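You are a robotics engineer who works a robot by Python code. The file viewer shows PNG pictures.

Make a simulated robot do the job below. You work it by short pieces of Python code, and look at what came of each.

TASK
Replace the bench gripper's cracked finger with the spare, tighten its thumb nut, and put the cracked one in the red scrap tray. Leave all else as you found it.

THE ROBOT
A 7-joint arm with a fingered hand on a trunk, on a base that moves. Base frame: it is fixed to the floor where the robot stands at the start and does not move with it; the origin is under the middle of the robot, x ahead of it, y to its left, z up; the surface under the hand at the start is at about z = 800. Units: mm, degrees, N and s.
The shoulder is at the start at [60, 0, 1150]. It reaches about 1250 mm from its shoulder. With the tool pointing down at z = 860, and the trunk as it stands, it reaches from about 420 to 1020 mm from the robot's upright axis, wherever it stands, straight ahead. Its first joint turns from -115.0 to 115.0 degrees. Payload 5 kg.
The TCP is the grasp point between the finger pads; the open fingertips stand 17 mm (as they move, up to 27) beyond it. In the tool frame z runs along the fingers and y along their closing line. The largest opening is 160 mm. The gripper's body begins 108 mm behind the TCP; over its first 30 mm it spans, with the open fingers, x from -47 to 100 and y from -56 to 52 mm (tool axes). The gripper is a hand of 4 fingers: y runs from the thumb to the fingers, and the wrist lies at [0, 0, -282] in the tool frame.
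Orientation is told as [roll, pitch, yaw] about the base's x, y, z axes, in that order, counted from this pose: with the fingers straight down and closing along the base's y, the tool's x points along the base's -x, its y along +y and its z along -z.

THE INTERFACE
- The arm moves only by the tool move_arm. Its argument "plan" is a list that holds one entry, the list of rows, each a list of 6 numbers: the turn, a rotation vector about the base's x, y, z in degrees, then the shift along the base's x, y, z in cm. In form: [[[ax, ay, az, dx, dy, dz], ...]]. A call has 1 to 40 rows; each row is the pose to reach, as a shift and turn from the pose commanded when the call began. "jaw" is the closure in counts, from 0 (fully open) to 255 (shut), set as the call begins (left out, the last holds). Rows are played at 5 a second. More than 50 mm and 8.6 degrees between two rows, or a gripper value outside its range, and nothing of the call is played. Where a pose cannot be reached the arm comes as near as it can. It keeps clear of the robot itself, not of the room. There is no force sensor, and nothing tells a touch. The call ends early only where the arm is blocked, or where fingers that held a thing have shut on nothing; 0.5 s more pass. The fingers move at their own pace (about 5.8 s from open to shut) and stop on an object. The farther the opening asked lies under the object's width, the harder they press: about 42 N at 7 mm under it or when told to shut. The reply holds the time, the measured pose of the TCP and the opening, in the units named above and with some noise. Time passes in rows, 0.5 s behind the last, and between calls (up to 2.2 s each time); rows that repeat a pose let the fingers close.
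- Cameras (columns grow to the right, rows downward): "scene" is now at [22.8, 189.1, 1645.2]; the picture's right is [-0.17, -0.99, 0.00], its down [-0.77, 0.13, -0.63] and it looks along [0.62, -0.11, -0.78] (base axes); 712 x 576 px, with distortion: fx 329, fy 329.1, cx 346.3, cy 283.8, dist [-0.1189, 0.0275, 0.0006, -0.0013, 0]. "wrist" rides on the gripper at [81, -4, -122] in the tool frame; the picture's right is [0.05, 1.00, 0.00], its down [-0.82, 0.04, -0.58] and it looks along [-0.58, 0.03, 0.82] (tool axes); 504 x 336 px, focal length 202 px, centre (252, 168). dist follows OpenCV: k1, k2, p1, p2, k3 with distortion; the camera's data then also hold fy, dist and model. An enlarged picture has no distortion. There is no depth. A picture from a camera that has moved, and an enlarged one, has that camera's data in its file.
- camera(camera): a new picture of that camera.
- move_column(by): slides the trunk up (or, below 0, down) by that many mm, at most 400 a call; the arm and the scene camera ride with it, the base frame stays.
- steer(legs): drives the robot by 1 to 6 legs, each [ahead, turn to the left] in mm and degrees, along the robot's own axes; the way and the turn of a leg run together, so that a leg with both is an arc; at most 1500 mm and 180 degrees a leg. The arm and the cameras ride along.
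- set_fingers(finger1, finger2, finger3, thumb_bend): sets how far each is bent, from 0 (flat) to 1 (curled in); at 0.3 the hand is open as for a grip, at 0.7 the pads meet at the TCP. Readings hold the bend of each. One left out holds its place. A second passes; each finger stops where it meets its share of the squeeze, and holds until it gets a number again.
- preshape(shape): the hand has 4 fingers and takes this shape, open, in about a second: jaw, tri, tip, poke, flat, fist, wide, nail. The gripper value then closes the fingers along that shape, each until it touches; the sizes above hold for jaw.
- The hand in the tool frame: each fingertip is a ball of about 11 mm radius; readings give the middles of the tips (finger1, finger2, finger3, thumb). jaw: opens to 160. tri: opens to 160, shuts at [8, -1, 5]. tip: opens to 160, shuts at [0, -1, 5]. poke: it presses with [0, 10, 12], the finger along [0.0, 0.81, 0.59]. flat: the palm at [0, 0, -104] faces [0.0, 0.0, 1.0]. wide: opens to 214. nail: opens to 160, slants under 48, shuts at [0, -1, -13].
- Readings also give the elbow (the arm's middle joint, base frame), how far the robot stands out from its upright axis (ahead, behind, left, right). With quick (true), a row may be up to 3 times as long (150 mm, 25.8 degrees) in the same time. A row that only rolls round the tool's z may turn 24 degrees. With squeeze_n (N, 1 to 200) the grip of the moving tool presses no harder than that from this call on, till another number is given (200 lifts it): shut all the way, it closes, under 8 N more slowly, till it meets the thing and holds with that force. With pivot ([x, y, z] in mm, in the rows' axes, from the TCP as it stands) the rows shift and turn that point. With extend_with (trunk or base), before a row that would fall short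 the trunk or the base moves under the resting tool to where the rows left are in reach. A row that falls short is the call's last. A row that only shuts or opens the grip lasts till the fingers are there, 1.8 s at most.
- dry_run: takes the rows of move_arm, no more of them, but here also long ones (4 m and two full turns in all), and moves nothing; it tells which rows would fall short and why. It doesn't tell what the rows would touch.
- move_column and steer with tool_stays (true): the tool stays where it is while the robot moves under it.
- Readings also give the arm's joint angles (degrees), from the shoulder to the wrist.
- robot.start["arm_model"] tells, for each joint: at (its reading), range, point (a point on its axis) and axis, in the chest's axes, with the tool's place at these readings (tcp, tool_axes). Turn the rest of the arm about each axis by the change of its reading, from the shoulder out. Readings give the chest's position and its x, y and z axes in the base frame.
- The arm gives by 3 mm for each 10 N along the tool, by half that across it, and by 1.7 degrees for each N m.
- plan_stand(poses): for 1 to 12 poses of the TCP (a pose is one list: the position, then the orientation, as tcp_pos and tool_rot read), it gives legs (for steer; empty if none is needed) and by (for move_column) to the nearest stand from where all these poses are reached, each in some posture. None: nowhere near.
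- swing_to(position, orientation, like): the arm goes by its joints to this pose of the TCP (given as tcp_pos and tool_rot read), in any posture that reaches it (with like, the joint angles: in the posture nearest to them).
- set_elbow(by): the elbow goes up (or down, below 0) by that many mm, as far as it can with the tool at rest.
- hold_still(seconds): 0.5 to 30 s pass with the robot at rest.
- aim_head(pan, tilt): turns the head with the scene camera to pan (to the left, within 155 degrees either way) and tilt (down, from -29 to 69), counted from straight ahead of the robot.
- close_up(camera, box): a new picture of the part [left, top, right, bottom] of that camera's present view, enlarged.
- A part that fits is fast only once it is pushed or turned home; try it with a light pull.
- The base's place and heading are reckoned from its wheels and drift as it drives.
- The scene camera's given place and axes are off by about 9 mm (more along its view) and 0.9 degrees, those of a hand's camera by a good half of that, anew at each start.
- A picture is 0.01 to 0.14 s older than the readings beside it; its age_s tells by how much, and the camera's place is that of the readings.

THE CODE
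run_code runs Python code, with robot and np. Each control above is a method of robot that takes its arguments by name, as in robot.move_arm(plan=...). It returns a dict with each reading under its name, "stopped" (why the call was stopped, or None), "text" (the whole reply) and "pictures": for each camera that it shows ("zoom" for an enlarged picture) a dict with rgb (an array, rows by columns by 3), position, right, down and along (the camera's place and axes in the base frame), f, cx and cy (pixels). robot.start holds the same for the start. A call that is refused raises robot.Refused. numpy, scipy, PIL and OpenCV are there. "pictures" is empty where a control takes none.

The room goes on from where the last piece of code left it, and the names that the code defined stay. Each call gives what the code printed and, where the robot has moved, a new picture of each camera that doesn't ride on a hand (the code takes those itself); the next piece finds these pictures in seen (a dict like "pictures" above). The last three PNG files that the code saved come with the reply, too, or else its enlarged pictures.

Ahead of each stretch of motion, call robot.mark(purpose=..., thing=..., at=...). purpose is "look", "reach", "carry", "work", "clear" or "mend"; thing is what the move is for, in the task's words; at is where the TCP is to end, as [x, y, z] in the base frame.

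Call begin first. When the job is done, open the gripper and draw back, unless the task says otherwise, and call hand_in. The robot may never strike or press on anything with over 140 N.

Request:
begin()

```text
The code runs in /workdir/runs/start0.
t: 0.0
tcp_pos: [627.6, 118.5, 1085.6]
tool_rot: [-0.1, 0.0, 0.0]
grip_width: 160.1
shape: jaw
bend: [0.3, 0.3, 0.3, 0.3]
fingertips: [[30.1, 90.3, 7.2], [-0.2, 90.0, 7.4], [-30.4, 90.4, 6.3], [-0.5, -91.7, 3.6]]
joint angles: [-2.4, 17.3, 11.1, 110.5, -4.2, 52.5, -74.4]
elbow: [249.8, 15.7, 1614.3]
trunk travel left (down, up): [-505.0, 485.0]
robot x, y, heading: [2.8, -1.6, -0.0]
stands out: [690.0, 310.0, 350.0, 350.0]
chest position: [-0.1, 0.2, 1151.2]
chest axes: [[1.0, 0.0, -0.0001], [0.0, 1.0, -0.0001], [0.0001, 0.0001, 1.0]]
head pan, tilt: [-9.8, 51.2]
at 0 s; pictures: scene
```

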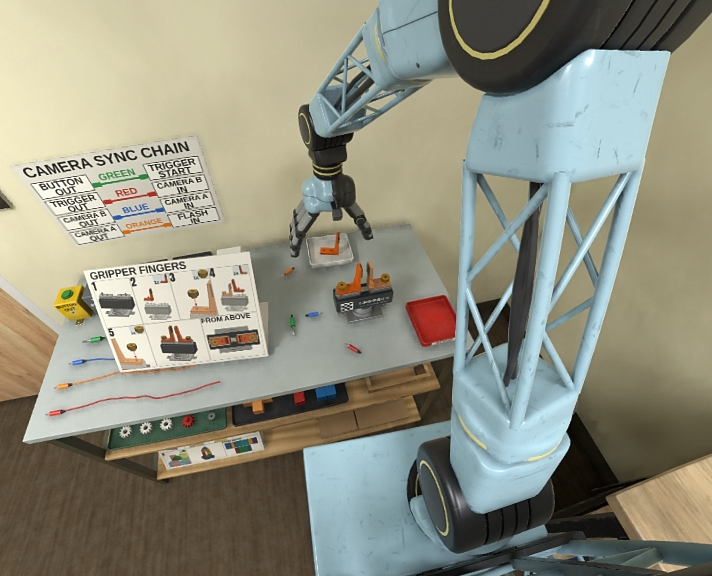

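```python
from PIL import Image
import cv2
def save(p,name,scale=1):
    im=Image.fromarray(p['rgb'])
    if scale!=1: im=im.resize((int(im.width*scale),int(im.height*scale)),Image.LANCZOS)
    im.save(name)
def zoom(cam,box,name,scale=1):
    r=robot.close_up(camera=cam,box=box)
    p=r['pictures']['zoom']; save(p,name,scale); return p
z1=zoom('scene',[75,240,275,385],'a.png')
z2=zoom('scene',[315,245,415,330],'b.png')
z3=zoom('scene',[275,215,375,295],'c.png')
print(z1['rgb'].shape, {k:v for k,v in z1.items() if k!='rgb'})
print(robot.start.keys()); print(robot.start['arm_model'])
```

```text
(577, 712, 3) {'position': array([  22.8,  189.1, 1645.2]), 'right': array([-1.703e-01, -9.854e-01,  1.000e-04]), 'down': array([-0.768 ,  0.1327, -0.6266]), 'along': array([ 0.6174, -0.1068, -0.7794]), 'f': 1046.3, 'cx': 939.8, 'cy': 189.0, 'age_s': 0.069}
dict_keys(['stopped', 'text', 't', 'tcp_pos', 'tool_rot', 'grip_width', 'shape', 'bend', 'fingertips', 'joint angles', 'elbow', 'trunk travel left (down, up)', 'robot x, y, heading', 'stands out', 'chest position', 'chest axes', 'head pan, tilt', 'pictures', 'arm_model'])
{'at': [-2.37, 17.34, 11.13, 110.49, -4.24, 52.55, -74.42], 'range': [[-112.0, 112.0], [-18.0, 155.0], [-147.0, 147.0], [2.0, 147.0], [-164.0, 164.0], [-115.0, 115.0], [-172.0, 172.0]], 'point': [[59.9, -0.1, -99.9], [59.9, -0.1, 0.1], [104.5, 1.7, 143.0], [248.6, 16.0, 464.0], [387.5, 51.3, 408.5], [627.2, 118.0, 218.1], [627.2, 117.9, 148.1]], 'axis': [[0.0001, 0.0001, -1.0], [-0.0413, 0.9991, 0.0001], [0.2977, 0.0122, 0.9546], [-0.2247, 0.9727, 0.0576], [0.765, 0.2127, -0.6079], [-0.2687, 0.9632, -0.001], [0.0004, -0.001, -1.0]], 'slides': [False, False, False, False, False, False, False], 'tcp': [627.3, 117.7, -63.7], 'tool_axes': [[-1.0, -0.0001, -0.0004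], [-0.0001, 1.0, -0.001], [0.0004, -0.001, -1.0]]}
at 0 s; pictures: a.png, b.png, c.png
```

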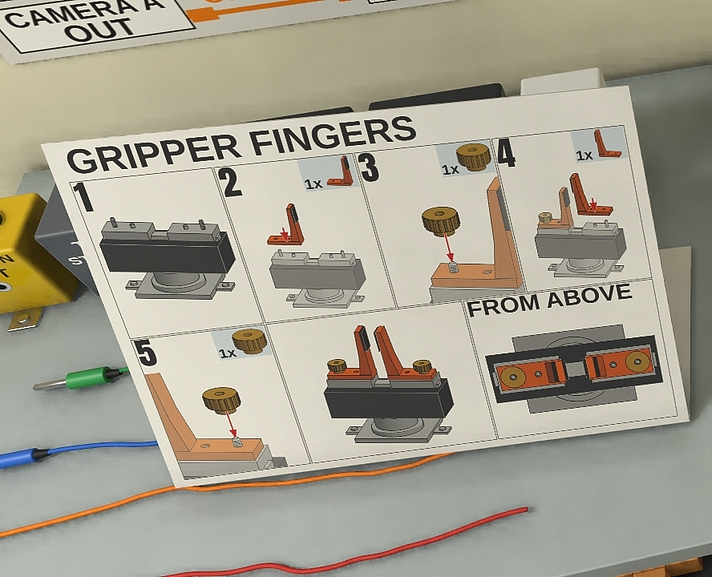

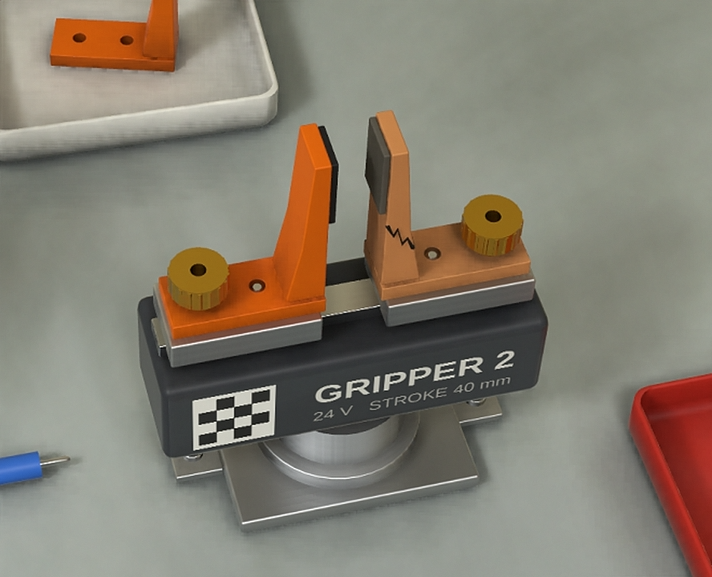

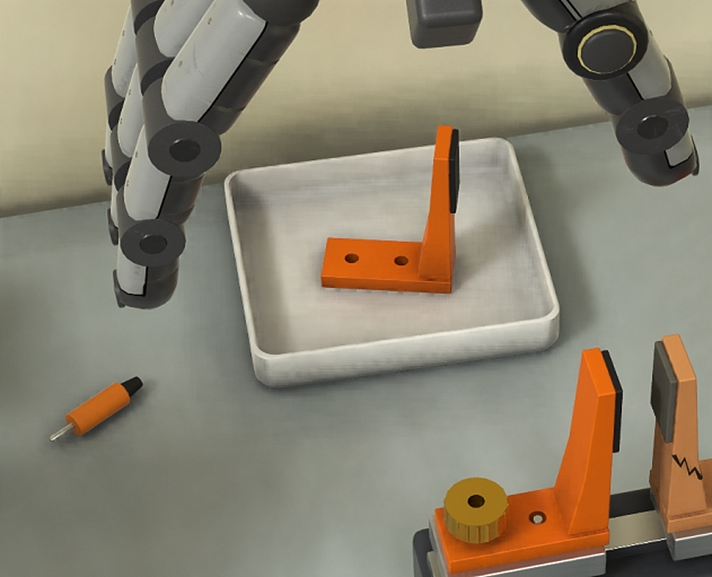

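```python
z4=zoom('scene',[100,315,180,375],'a.png')
z5=zoom('scene',[190,305,270,365],'b.png')
r=robot.camera(camera='wrist'); w0=r['pictures']['wrist']; save(w0,'c.png',2)
print({k:v for k,v in w0.items() if k!='rgb'})
```

```text
{'position': array([ 545.4,  112.8, 1207.5]), 'right': array([-0.0531,  0.9986,  0.    ]), 'down': array([0.8145, 0.0433, 0.5786]), 'along': array([ 0.5777,  0.0307, -0.8156]), 'f': 202.0, 'cx': 252.0, 'cy': 168.0, 'age_s': 0.083}
at 0 s; pictures: a.png, b.png, c.png
```

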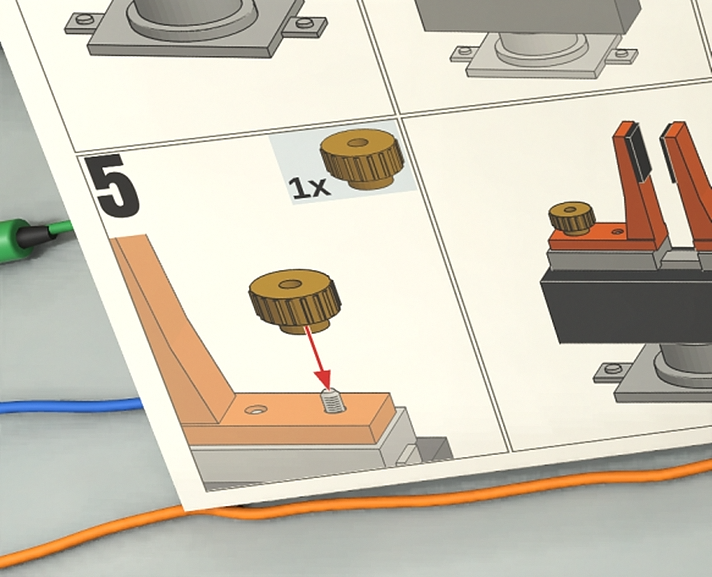

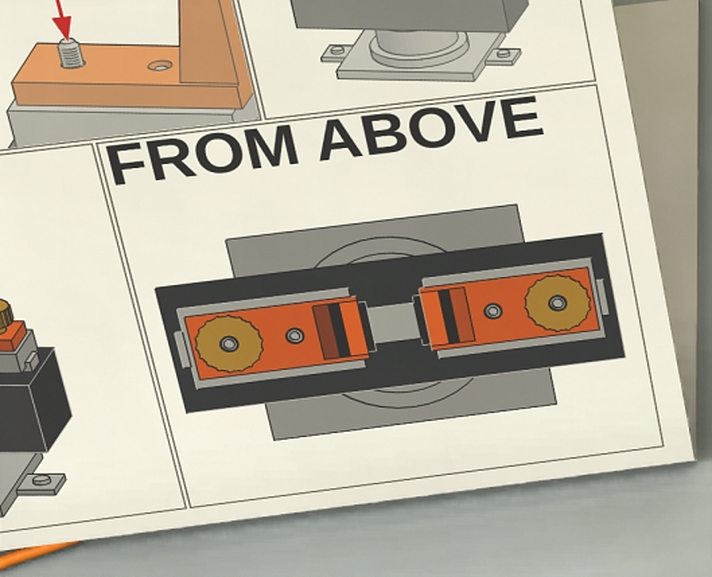

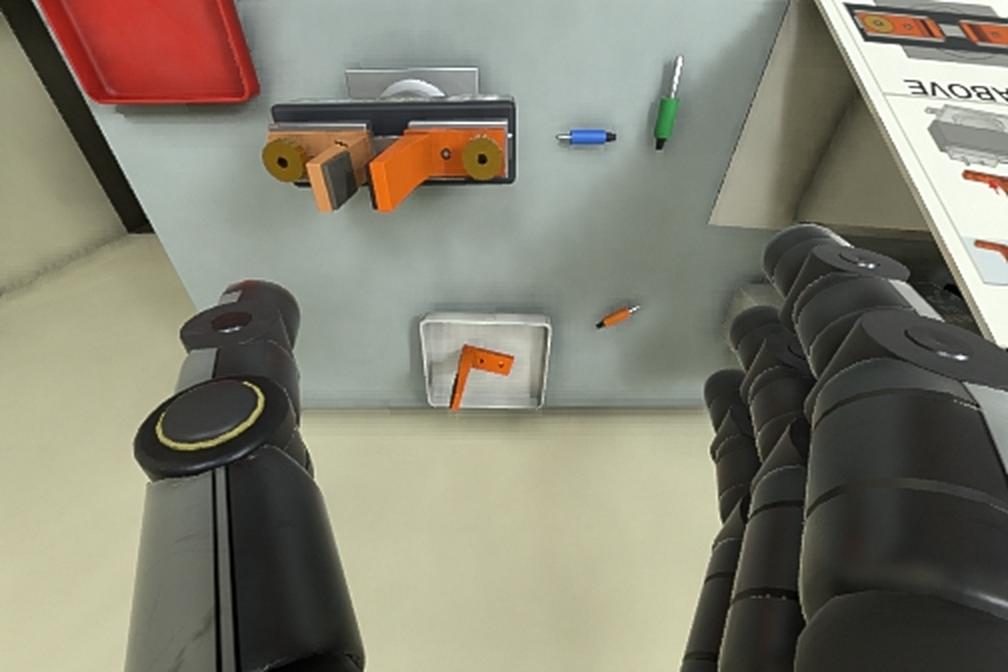

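```python
w1=zoom('wrist',[120,25,270,125],'a.png',2)
w2=zoom('wrist',[200,150,290,210],'b.png',2)
s1=zoom('scene',[330,255,400,312],'c.png',1.5)
for p in (w1,w2,s1): print(p['rgb'].shape,{k:v for k,v in p.items() if k!='rgb'})
```

```text
(336, 504, 3) {'position': array([ 545.4,  112.8, 1207.5]), 'right': array([-0.0531,  0.9986,  0.    ]), 'down': array([0.8145, 0.0433, 0.5786]), 'along': array([ 0.5777,  0.0307, -0.8156]), 'f': 678.6, 'cx': 443.5, 'cy': 480.5, 'age_s': 0.083}
(336, 504, 3) {'position': array([ 545.4,  112.8, 1207.5]), 'right': array([-0.0531,  0.9986,  0.    ]), 'down': array([0.8145, 0.0433, 0.5786]), 'along': array([ 0.5777,  0.0307, -0.8156]), 'f': 1131.0, 'cx': 291.2, 'cy': 100.8, 'age_s': 0.083}
(577, 712, 3) {'position': array([  22.8,  189.1, 1645.2]), 'right': array([-1.703e-01, -9.854e-01,  1.000e-04]), 'down': array([-0.768 ,  0.1327, -0.6266]), 'along': array([ 0.6174, -0.1068, -0.7794]), 'f': 3317.9, 'cx': 166.0, 'cy': 291.4, 'age_s': 0.069}
at 0 s; pictures: a.png, b.png, c.png
```

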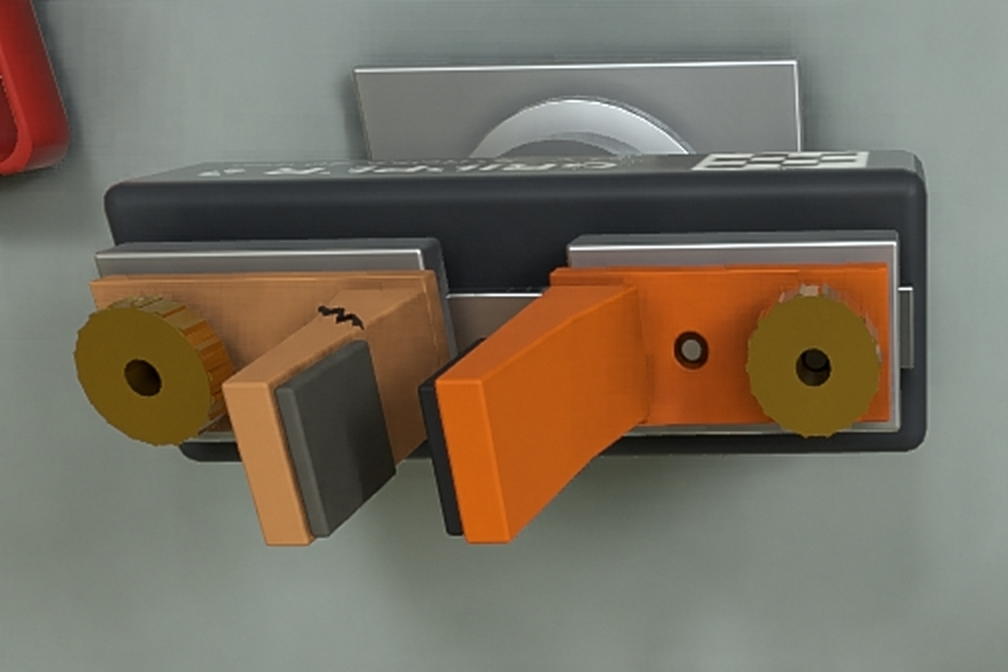

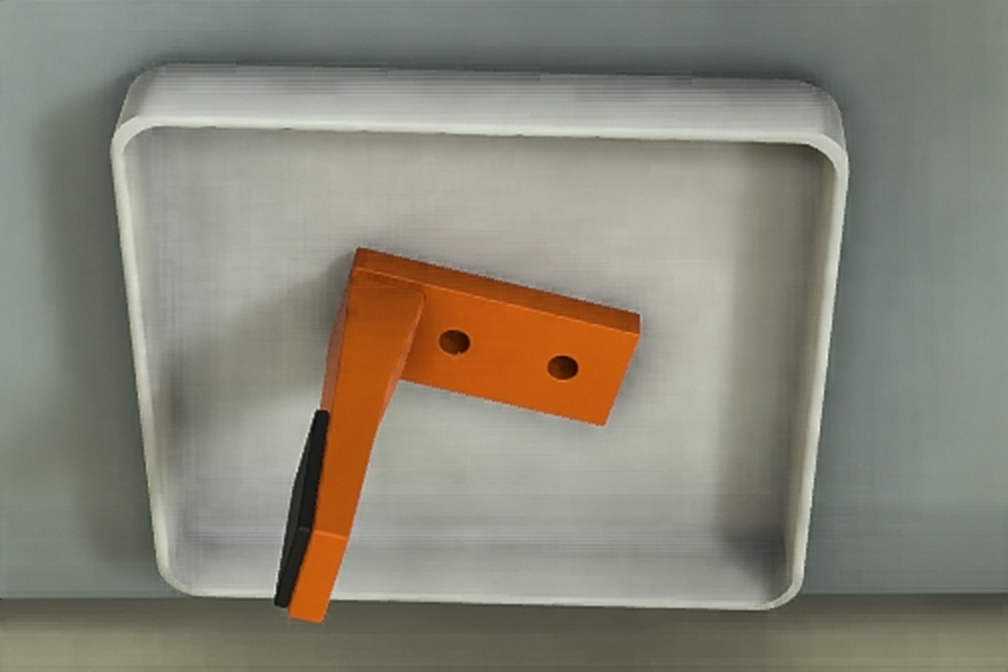

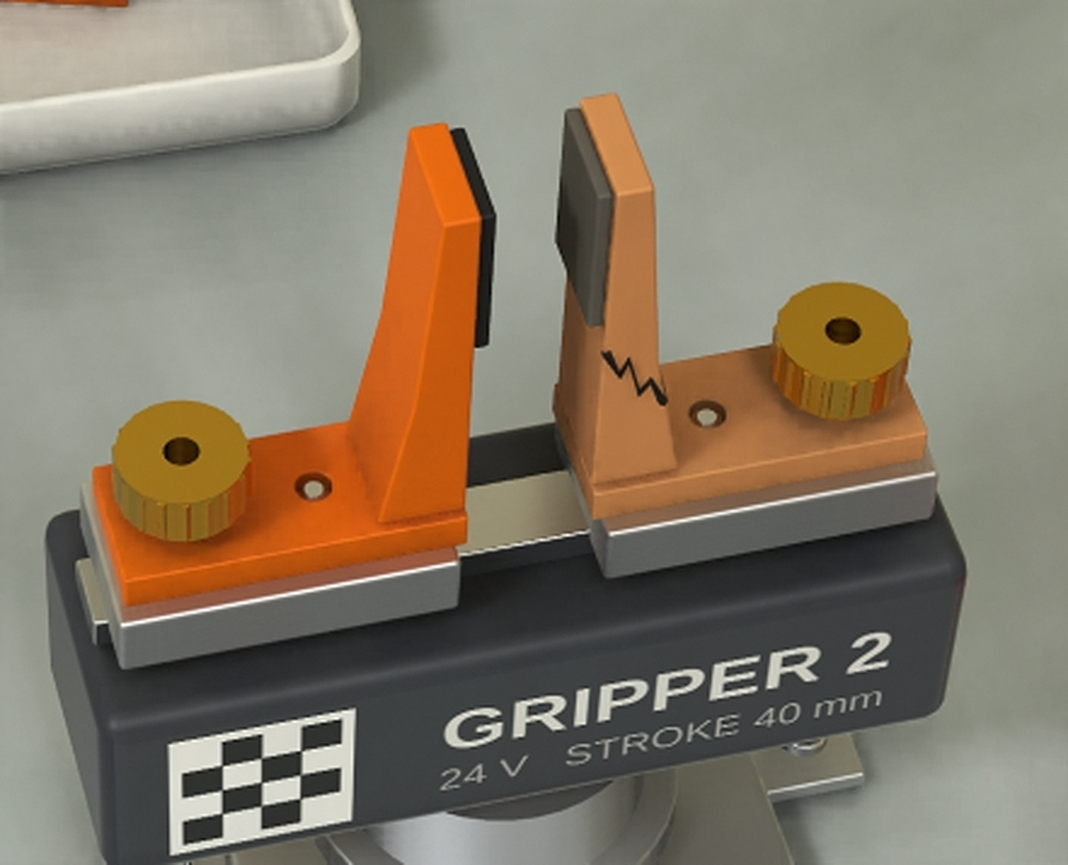

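```python
np.set_printoptions(precision=2,suppress=True,linewidth=160)
def ray(p,u,v,s=1):
    u=(u+0.5)/s-0.5; v=(v+0.5)/s-0.5
    d=p['along']+p['right']*(u-p['cx'])/p['f']+p['down']*(v-p['cy'])/p['f']
    return np.array(p['position'],float),d/np.linalg.norm(d)
def tri(*rays):
    A=np.zeros((3,3));b=np.zeros(3)
    for o,d in rays:
        M=np.eye(3)-np.outer(d,d);A+=M;b+=M@o
    x=np.linalg.solve(A,b)
    return x,[round(float(np.linalg.norm(np.cross(x-o,d))),2) for o,d in rays]
def onz(r,z):
    o,d=r; return o+d*(z-o[2])/d[2]
def proj(p,X,s=1):
    d=np.array(X,float)-p['position']; z=d@p['along']
    return np.array([(p['cx']+p['f']*(d@p['right'])/z+.5)*s-.5,(p['cy']+p['f']*(d@p['down'])/z+.5)*s-.5])
pts={'nutR':((142,377),(842,330)),'nutL':((813,367),(181,451)),'pinL':((691,350),(314,487)),
'tipR near out':((223,383),(653,191)),'tipR near in':((268,383),(614,195)),'tipR far out':((265,545),(616,93)),
'tipL near in':((436,380),(481,220)),'tipL near out':((481,380),(444,225)),'tipL far out':((511,542),(411,127)),
'footL near out':((888,267),(127,582)),'footR near out':((91,282),(926,433)),'footR near in':((432,274),(594,492)),
'slideL near out':((897,242),(119,625))}
for k,(a,b) in pts.items(): print(k,*tri(ray(w1,*a,2),ray(s1,*b,1.5)))
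print('plate L',*tri(ray(w1,798,63,2),ray(z2,242,524)))
print('plate R',*tri(ray(w1,355,69,2),ray(z2,479,476)))
sp={'h1':((563,367),(351,258)),'h2':((454,342),(401,261)),'near end':((639,333),(321,276)),'far end':((604,425),(327,238)),'tipfar out':((324,623),(438,126)),'bottom near':((358,248),(451,293))}
for k,(a,b) in sp.items(): print(k,*tri(ray(w2,*a,2),ray(z3,*b)))
```

```text
nutR [615.39 -33.06 909.23] [4.15, 4.15]
nutL [609.01 100.73 903.78] [0.17, 0.17]
pinL [610.93  73.69 884.68] [0.89, 0.89]
tipR near out [600.28  12.19 974.46] [3.76, 3.76]
tipR near in [599.94  19.5  974.88] [3.66, 3.66]
tipR far out [626.72  12.95 972.88] [4.07, 4.07]
tipL near in [599.4   44.63 972.07] [2.6, 2.6]
tipL near out [599.17  51.66 972.01] [2.33, 2.33]
tipL far out [626.98  52.44 968.1 ] [2.1, 2.1]
footL near out [591.49 114.87 888.4 ] [0.49, 0.49]
footR near out [601.38 -48.   891.26] [4.0, 4.0]
footR near in [597.71  20.58 888.92] [1.52, 1.52]
slideL near out [587.83 116.88 879.98] [0.22, 0.22]
plate L [560.62  89.68 773.02] [0.01, 0.01]
plate R [567.9  -26.29 773.77] [2.09, 2.09]
h1 [941.82 124.06 720.51] [5.9, 5.9]
h2 [959.15  93.51 693.  ] [4.32, 4.32]
near end [914.59 143.07 737.64] [6.06, 6.06]
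far end [952.11 135.94 730.12] [6.98, 6.98]
tipfar out [1131.06   47.86  638.13] [5.99, 5.99]
bottom near [933.6   66.76 686.16] [2.2, 2.2]
at 0 s; pictures: none, as the robot has not moved
```

```python
from scipy.spatial.transform import Rotation as Rot
for i in range(4):
    r=robot.camera(camera='wrist'); print([k for k in r.keys()] if i==0 else '', r.get('tcp_pos'),r.get('tool_rot'),r['pictures']['wrist']['position'])
print(r['text'])
for yaw,pos in [(-135,(612,-33,915)),(-45,(612,-33,915)),(90,(612,16,965)),(-270,(612,16,965)),(-103,(860,90,860))]:
    d=(np.array(pos)-[627.3,118,1086])/10
    rows=[[0,0,yaw*k/3,*(d*k/3)] for k in (1,2,3)]
    print(yaw,robot.dry_run(plan=[rows])['text'])
```

```text
['stopped', 'text', 'taken', 'pictures'] None None [ 545.4  112.8 1207.5]
 None None [ 545.4  112.8 1207.5]
 None None [ 545.4  112.8 1207.5]
 None None [ 545.4  112.8 1207.5]
taken
-135 every row is in reach
fingertips at the last pose, as now bent (base frame): [[697.0, -76.0, 908.0], [676.0, -97.0, 908.0], [654.0, -118.0, 908.0], [547.0, 32.0, 911.0]]
-45 every row is in reach
fingertips at the last pose, as now bent (base frame): [[654.0, 52.0, 908.0], [676.0, 30.0, 908.0], [697.0, 9.0, 908.0], [547.0, -98.0, 911.0]]
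90 every row is in reach
fingertips at the last pose, as now bent (base frame): [[522.0, -14.0, 958.0], [522.0, 16.0, 958.0], [522.0, 46.0, 958.0], [704.0, 16.0, 961.0]]
-270 every row is in reach
fingertips at the last pose, as now bent (base frame): [[522.0, -14.0, 958.0], [522.0, 16.0, 958.0], [522.0, 46.0, 958.0], [704.0, 16.0, 961.0]]
-103 every row is in reach
fingertips at the last pose, as now bent (base frame): [[954.0, 99.0, 853.0], [948.0, 70.0, 853.0], [941.0, 40.0, 853.0], [770.0, 111.0, 856.0]]
at 0 s; pictures: scene
```

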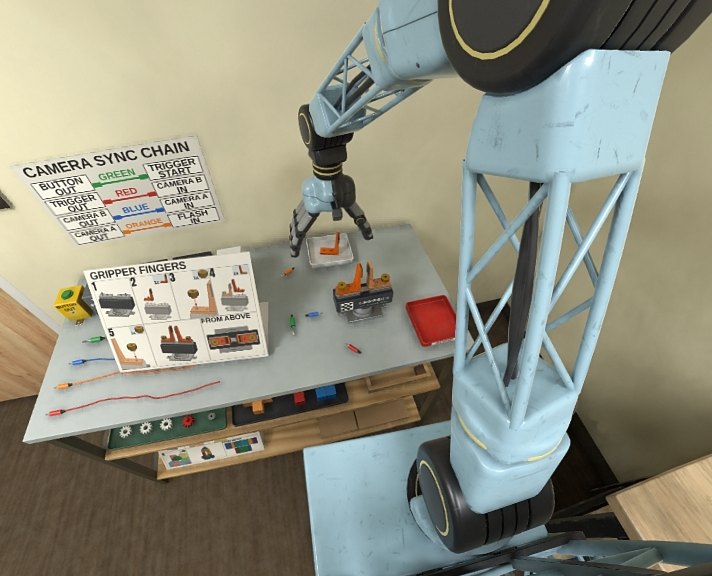

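```python
def mosaic(box=(0,0,504,336),k=6):
    l,t,r_,b=box; tw,th=504//k,336//k
    W,H=(r_-l)*k,(b-t)*k
    out=np.zeros((H,W,3),np.uint8); F=202.*k; CX=(252-l)*k; CY=(168-t)*k
    for y in range(t,b,th):
        for x in range(l,r_,tw):
            x0=min(x,504-tw); y0=min(y,336-th)
            p=robot.close_up(camera='wrist',box=[x0,y0,x0+tw,y0+th])['pictures']['zoom']
            s=F/p['f']
            ox=int(round(CX-p['cx'])); oy=int(round(CY-p['cy']))
            xs,ys=max(ox,0),max(oy,0); xe,ye=min(ox+504,W),min(oy+336,H)
            out[ys:ye,xs:xe]=p['rgb'][ys-oy:ye-oy,xs-ox:xe-ox]
    q={k_:p[k_] for k_ in ('position','right','down','along')}; q.update(rgb=out,f=p['f'],cx=CX,cy=CY)
    return q
# pixel convention: cx in continuous coords (pixel i covers i..i+1)
def ray(p,u,v,s=1):
    u=(u+0.5)/s; v=(v+0.5)/s
    d=p['along']+p['right']*(u-p['cx'])/p['f']+p['down']*(v-p['cy'])/p['f']
    return np.array(p['position'],float),d/np.linalg.norm(d)
def proj(p,X,s=1):
    d=np.array(X,float)-p['position']; z=d@p['along']
    return np.stack([(p['cx']+p['f']*(d@p['right'])/z)*s-.5,(p['cy']+p['f']*(d@p['down'])/z)*s-.5],-1)
M0=mosaic((110,14,278,126)); save(M0,'a.png')
M0b=mosaic((200,150,284,206))
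z6=zoom('scene',[390,280,470,355],'b.png')
z7=zoom('scene',[90,270,170,330],'c.png')
S0=robot.start['pictures']['scene']
print(M0['f'],M0['cx'],M0['cy'])
```

```text
1211.8 852 924
at 0 s; pictures: a.png, b.png, c.png
```

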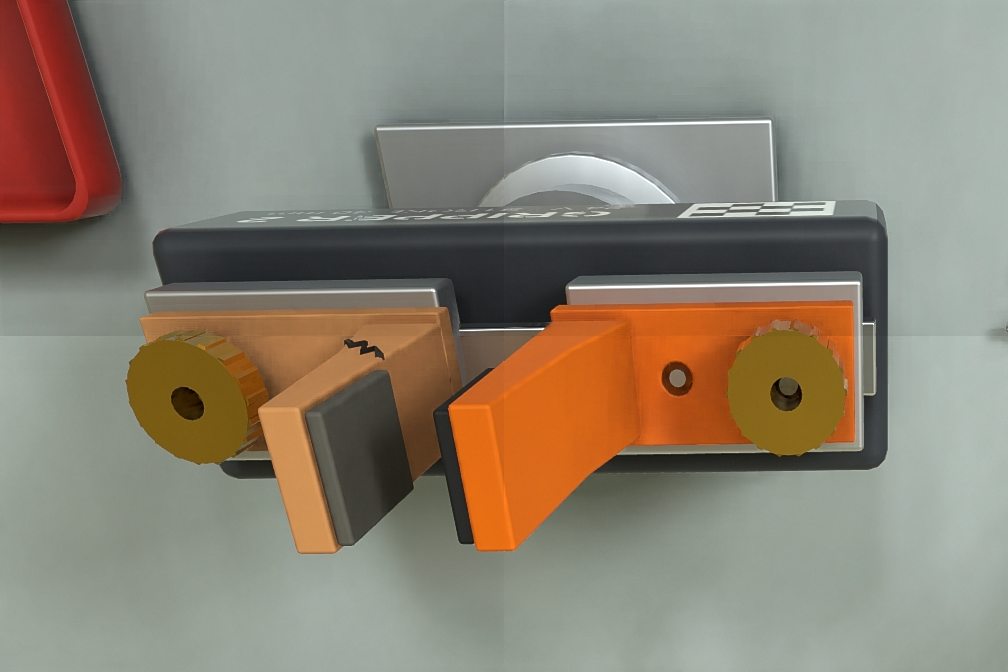

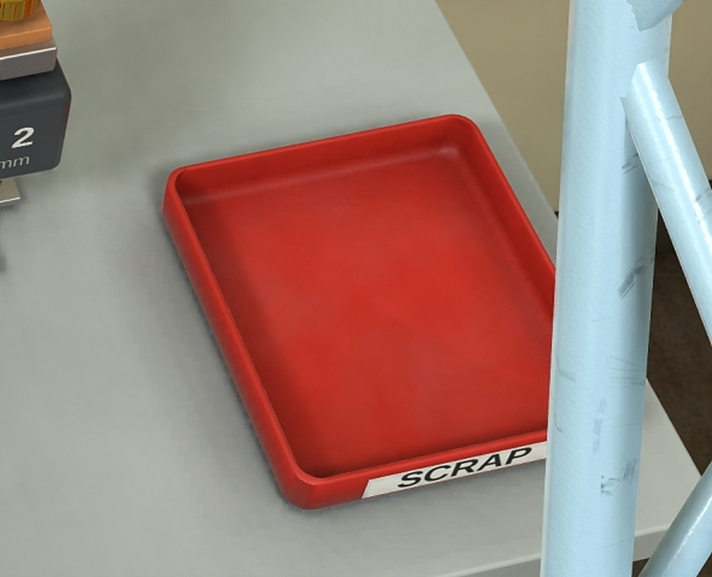

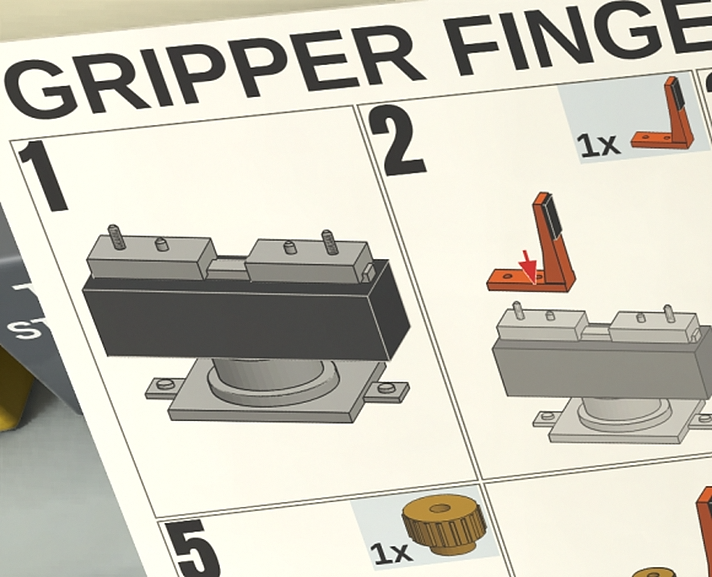

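```python
R0=np.diag([-1.,1,-1])
class C: pos=np.array([627.3,118.0,1086.0]); rot=Rot.identity(); yaw=0.
LOG=[]
def show(r):
    print({k:r.get(k) for k in ('t','stopped','tcp_pos','tool_rot','grip_width','bend','fingertips','joint angles')})
def play(poses,**kw):
    # poses: list of (pos, Rot) absolute; rotation vectors are unwrapped
    rows=[];prev=np.zeros(3)
    for p,R in poses:
        rv=(R*C.rot.inv()).as_rotvec(degrees=True); n=np.linalg.norm(rv)
        if n>1e-6:
            alt=rv*(1-360/n)
            if np.linalg.norm(alt-prev)<np.linalg.norm(rv-prev): rv=alt
        prev=rv
        rows.append([float(x) for x in (*rv,*((np.array(p)-C.pos)/10))])
    r=robot.move_arm(plan=[rows],**kw)
    C.pos=np.array(poses[-1][0],float); C.rot=poses[-1][1]
    LOG.append((C.pos.copy(),C.rot,{k:v for k,v in r.items() if k!='pictures'}))
    if r['stopped']: print('STOPPED',r['text'])
    return r
def RZ(y): return Rot.from_euler('z',y,degrees=True)
def path(wps,step=30,astep=8):
    # wps: list of (pos,yaw[,step]) from the present command
    out=[];p0,y0=C.pos.copy(),C.yaw
    for w in wps:
        p1,y1=np.array(w[0],float),w[1]; st=w[2] if len(w)>2 else step
        n=max(1,int(np.ceil(max(np.linalg.norm(p1-p0)/st,abs(y1-y0)/astep)-1e-9)))
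        out+=[(p0+(p1-p0)*i/n,y0+(y1-y0)*i/n) for i in range(1,n+1)]
        p0,y0=p1,y1
    return out
def go(wps,step=30,astep=8,quiet=False,**kw):
    P=path(wps,step,astep)
    r=play([(p,RZ(y)) for p,y in P],**kw); C.yaw=P[-1][1]
    if not quiet: show(r)
    return r
def J(w): return int(round(255*(1-w/160)))
robot.mark(purpose='reach',thing='thumb nut of the cracked finger',at=[612,-33,912])
show(robot.preshape(shape='tip'))
r=go([((620,45,1060),-60)],jaw=J(45)); print(r['pictures'].keys())
M1=mosaic(); save(M1,'a.png',1/3)
print({k:v for k,v in M1.items() if k!='rgb'})
```

```text
{'t': 0.9, 'stopped': None, 'tcp_pos': [627.6, 118.5, 1085.6], 'tool_rot': [-0.1, 0.0, 0.0], 'grip_width': 160.1, 'bend': [0.01, 0.3, 0.01, 0.25], 'fingertips': [[30.3, 123.8, -13.7], [-0.2, 90.0, 7.4], [-29.7, 125.0, -13.2], [0.2, -93.3, 3.4]], 'joint angles': [-2.4, 17.3, 11.1, 110.5, -4.2, 52.5, -74.4]}
{'t': 3.1, 'stopped': None, 'tcp_pos': [620.3, 45.8, 1059.2], 'tool_rot': [0.0, -0.1, -60.1], 'grip_width': 56.0, 'bend': [0.02, 0.58, 0.02, 0.54], 'fingertips': [[30.2, 123.5, -12.6], [-0.2, 33.9, 5.7], [-30.1, 122.8, -13.6], [0.3, -45.3, 3.9]], 'joint angles': [-5.4, 17.1, -0.9, 114.3, 0.2, 48.6, -25.5]}
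dict_keys([])
{'position': array([ 576.1,  113.4, 1182. ]), 'right': array([ 0.84,  0.54, -0.  ]), 'down': array([ 0.45, -0.69,  0.58]), 'along': array([ 0.31, -0.48, -0.82]), 'f': 1211.8, 'cx': 1512, 'cy': 1008}
at 3 s; pictures: scene, a.png
```

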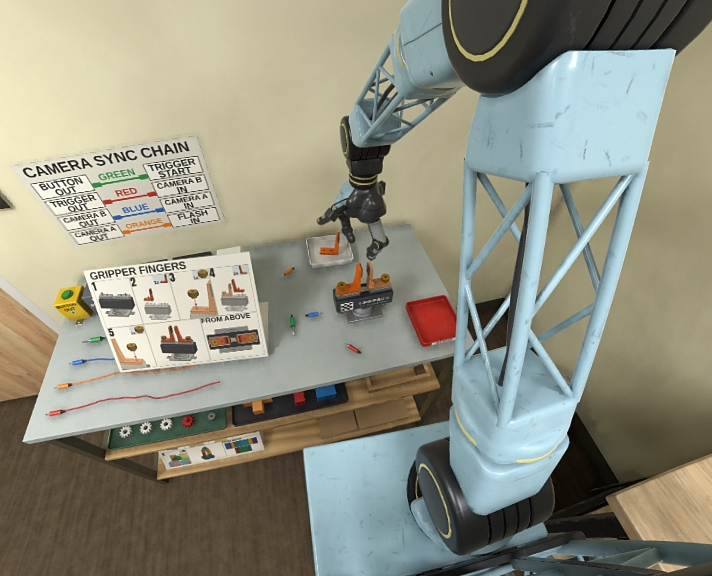

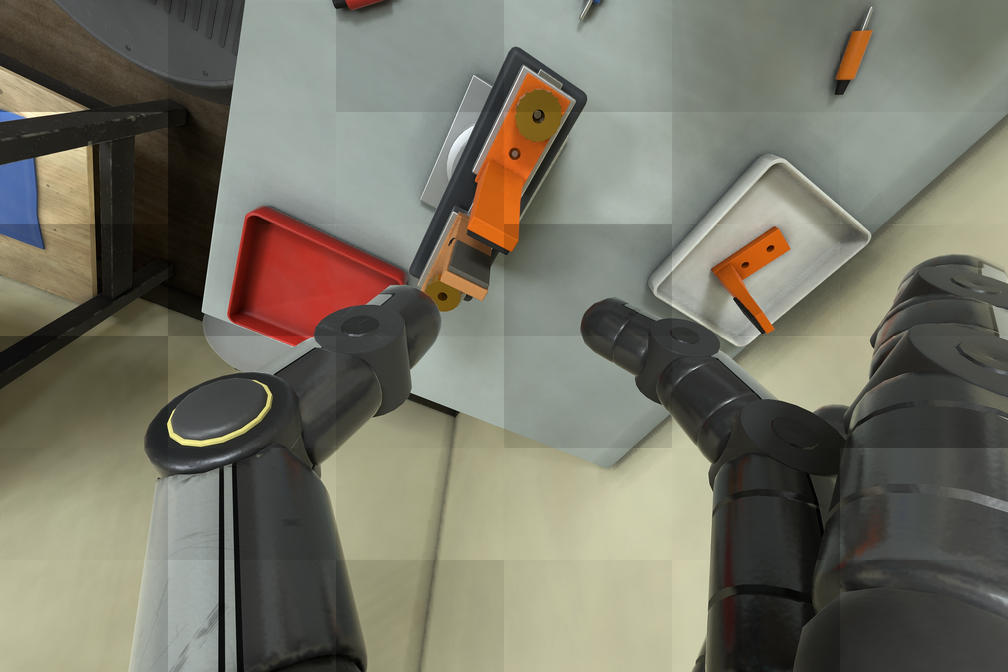

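```python
def crop(p,box,name=None,s=1):
    l,t,r_,b=[int(x) for x in box]; q=dict(p); q['rgb']=p['rgb'][t:b,l:r_]; q['cx']=p['cx']-l; q['cy']=p['cy']-t
    if name: save(q,name,s)
    return q
# nominal camera in tool frame
Rc0=np.stack([w0['right'],w0['down'],w0['along']],1); Rtc=R0.T@Rc0; print(Rtc)
ptc=np.array([81,-4,-122.])
def toolray(p,u,v,s=1):
    d=Rtc@np.array([((u+.5)/s-p['cx'])/p['f'],((v+.5)/s-p['cy'])/p['f'],1]); return ptc,d/np.linalg.norm(d)
def onx(r,x): o,d=r; return o+d*(x-o[0])/d[0]
for n,(u,v,x) in {'thumb j2':(220,413,15),'thumb j2 outer':(146,440,13),'thumb j3':(360,325,13),'thumb j3 outer':(316,335,12),'thumb tip':(410,312,0),'f tip':(608,325,0),'f j3':(680,335,12),'f j3 out':(719,345,12),'f j2':(797,432,13),'f j2 out':(850,445,13)}.items():
    print(n,onx(toolray(M1,u,v,1/3),x))
c1=crop(M1,(1150,100,1850,1000),'a.png',1.3)
c1b=crop(M1,(1900,420,2650,1080),'b.png',1.3)
zz=zoom('scene',[305,170,415,270],'c.png')
```

```text
[[ 0.05 -0.81 -0.58]
 [ 1.    0.04  0.03]
 [ 0.   -0.58  0.82]]
thumb j2 [ 15.   -60.64 -61.7 ]
thumb j2 outer [ 13.   -72.53 -67.8 ]
thumb j3 [ 13.   -42.43 -23.83]
thumb j3 outer [ 12.   -53.67 -28.33]
thumb tip [  0.   -34.3    4.78]
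f tip [ 0.   38.97  1.96]
f j3 [ 12.    54.22 -20.24]
f j3 out [ 12.    64.51 -24.67]
f j2 [ 13.    67.05 -59.22]
f j2 out [ 13.    77.19 -62.51]
at 3 s; pictures: a.png, b.png, c.png
```

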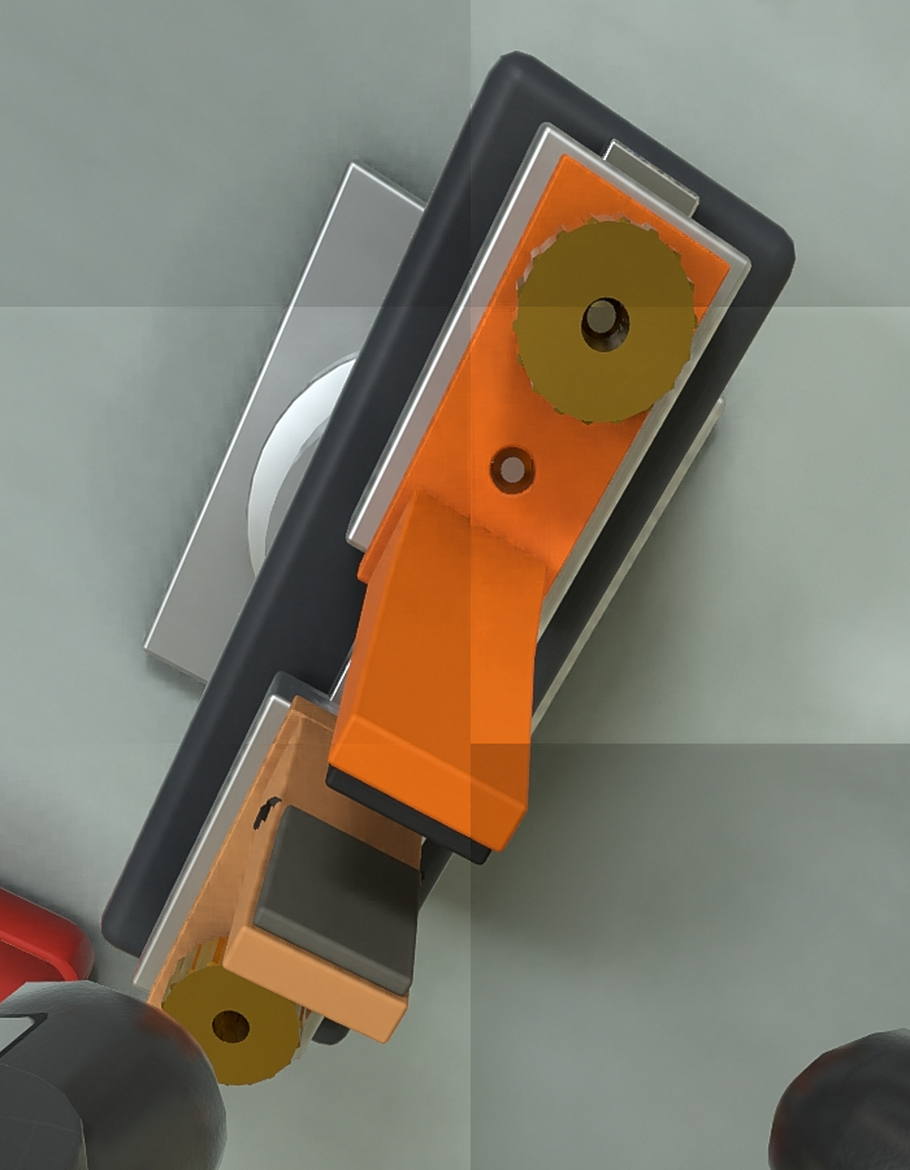

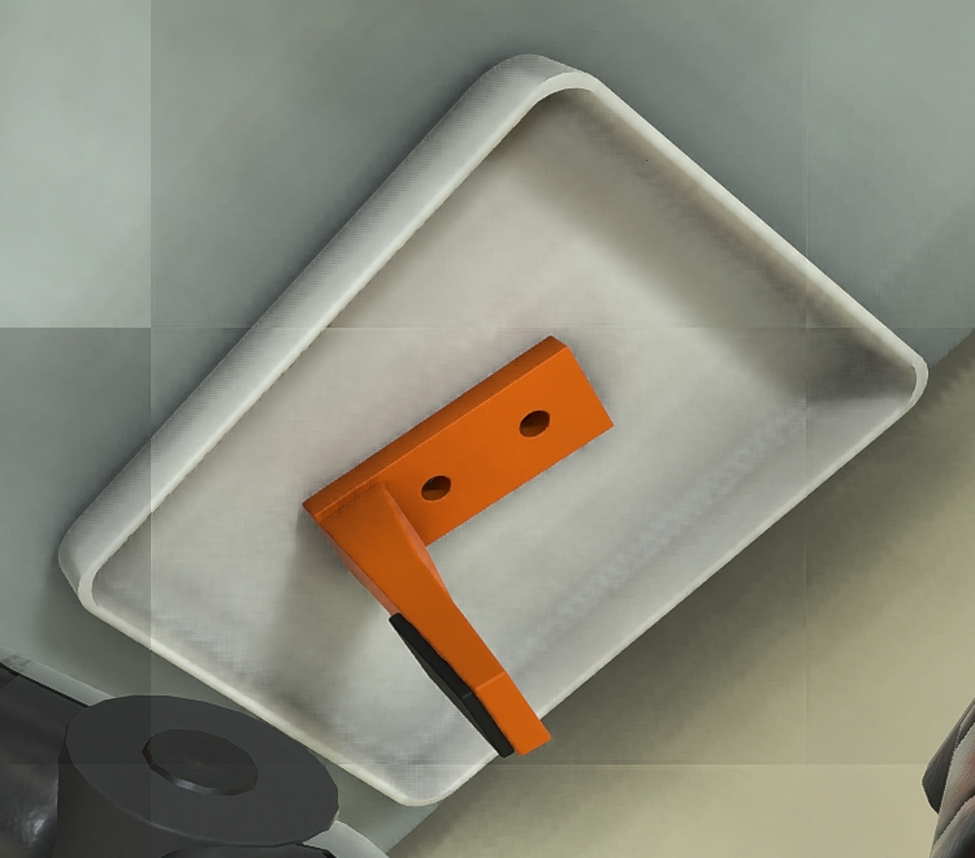

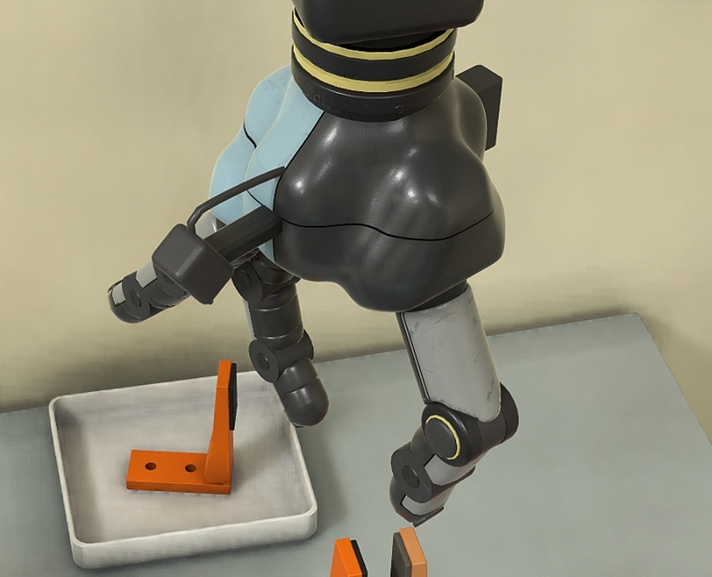

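```python
r=go([((612,-33,1025),-130)])
M2=mosaic(); save(M2,'a.png',1/3)
print({k:v for k,v in M2.items() if k!='rgb'})
print(proj(M2,[[612,-33,905],[609,100,905]]))
```

```text
{'t': 5.5, 'stopped': None, 'tcp_pos': [612.5, -32.8, 1024.6], 'tool_rot': [-0.2, 0.0, -130.1], 'grip_width': 44.3, 'bend': [0.03, 0.59, 0.02, 0.59], 'fingertips': [[30.8, 122.0, -12.9], [0.8, 32.4, 5.7], [-29.8, 121.5, -12.9], [0.7, -35.2, 4.1]], 'joint angles': [-9.5, 19.4, -15.3, 117.1, 7.4, 44.5, 29.8]}
{'position': array([ 659.3,   29.6, 1146.6]), 'right': array([ 0.8, -0.6, -0. ]), 'down': array([-0.49, -0.65,  0.58]), 'along': array([-0.35, -0.46, -0.82]), 'f': 1211.8, 'cx': 1512, 'cy': 1008}
[[1517.64  632.75]
 [ 972.33  -55.61]]
at 6 s; pictures: scene, a.png
```

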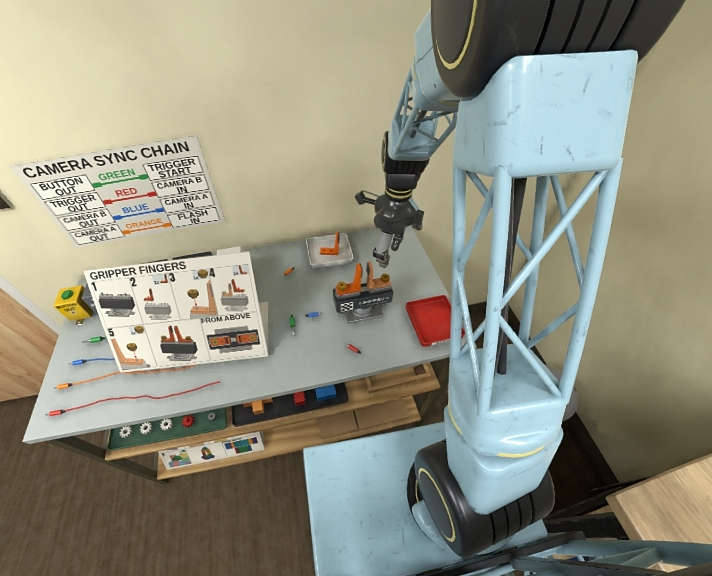

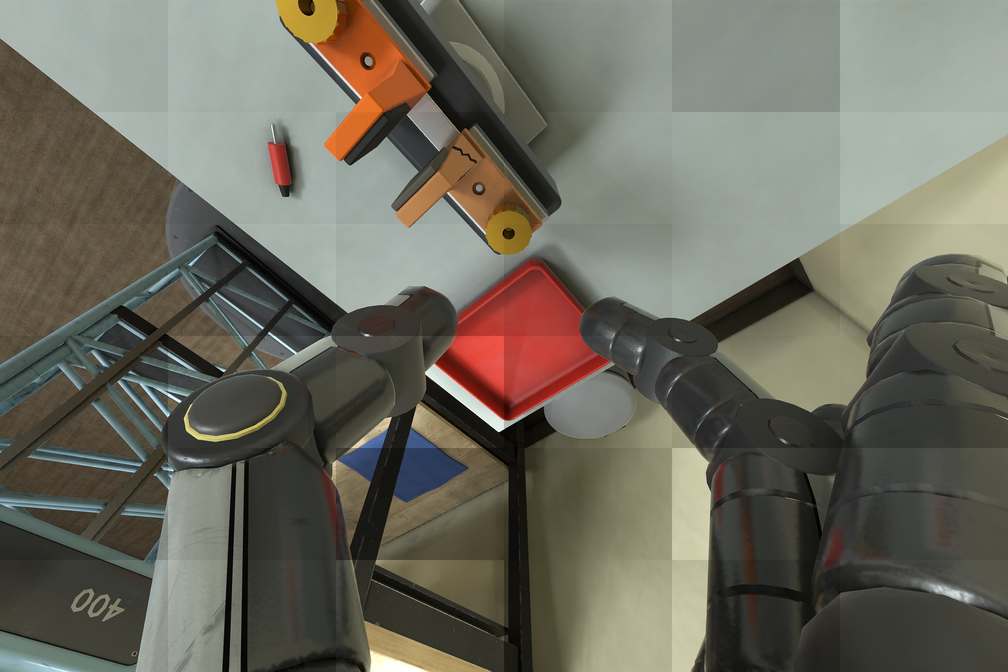

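```python
c2=crop(M2,(800,0,1800,820),'a.png',1.3)
c2t=crop(M2,(1100,780,2000,1180),'b.png',1.3)
```

```text
at 6 s; pictures: a.png, b.png
```

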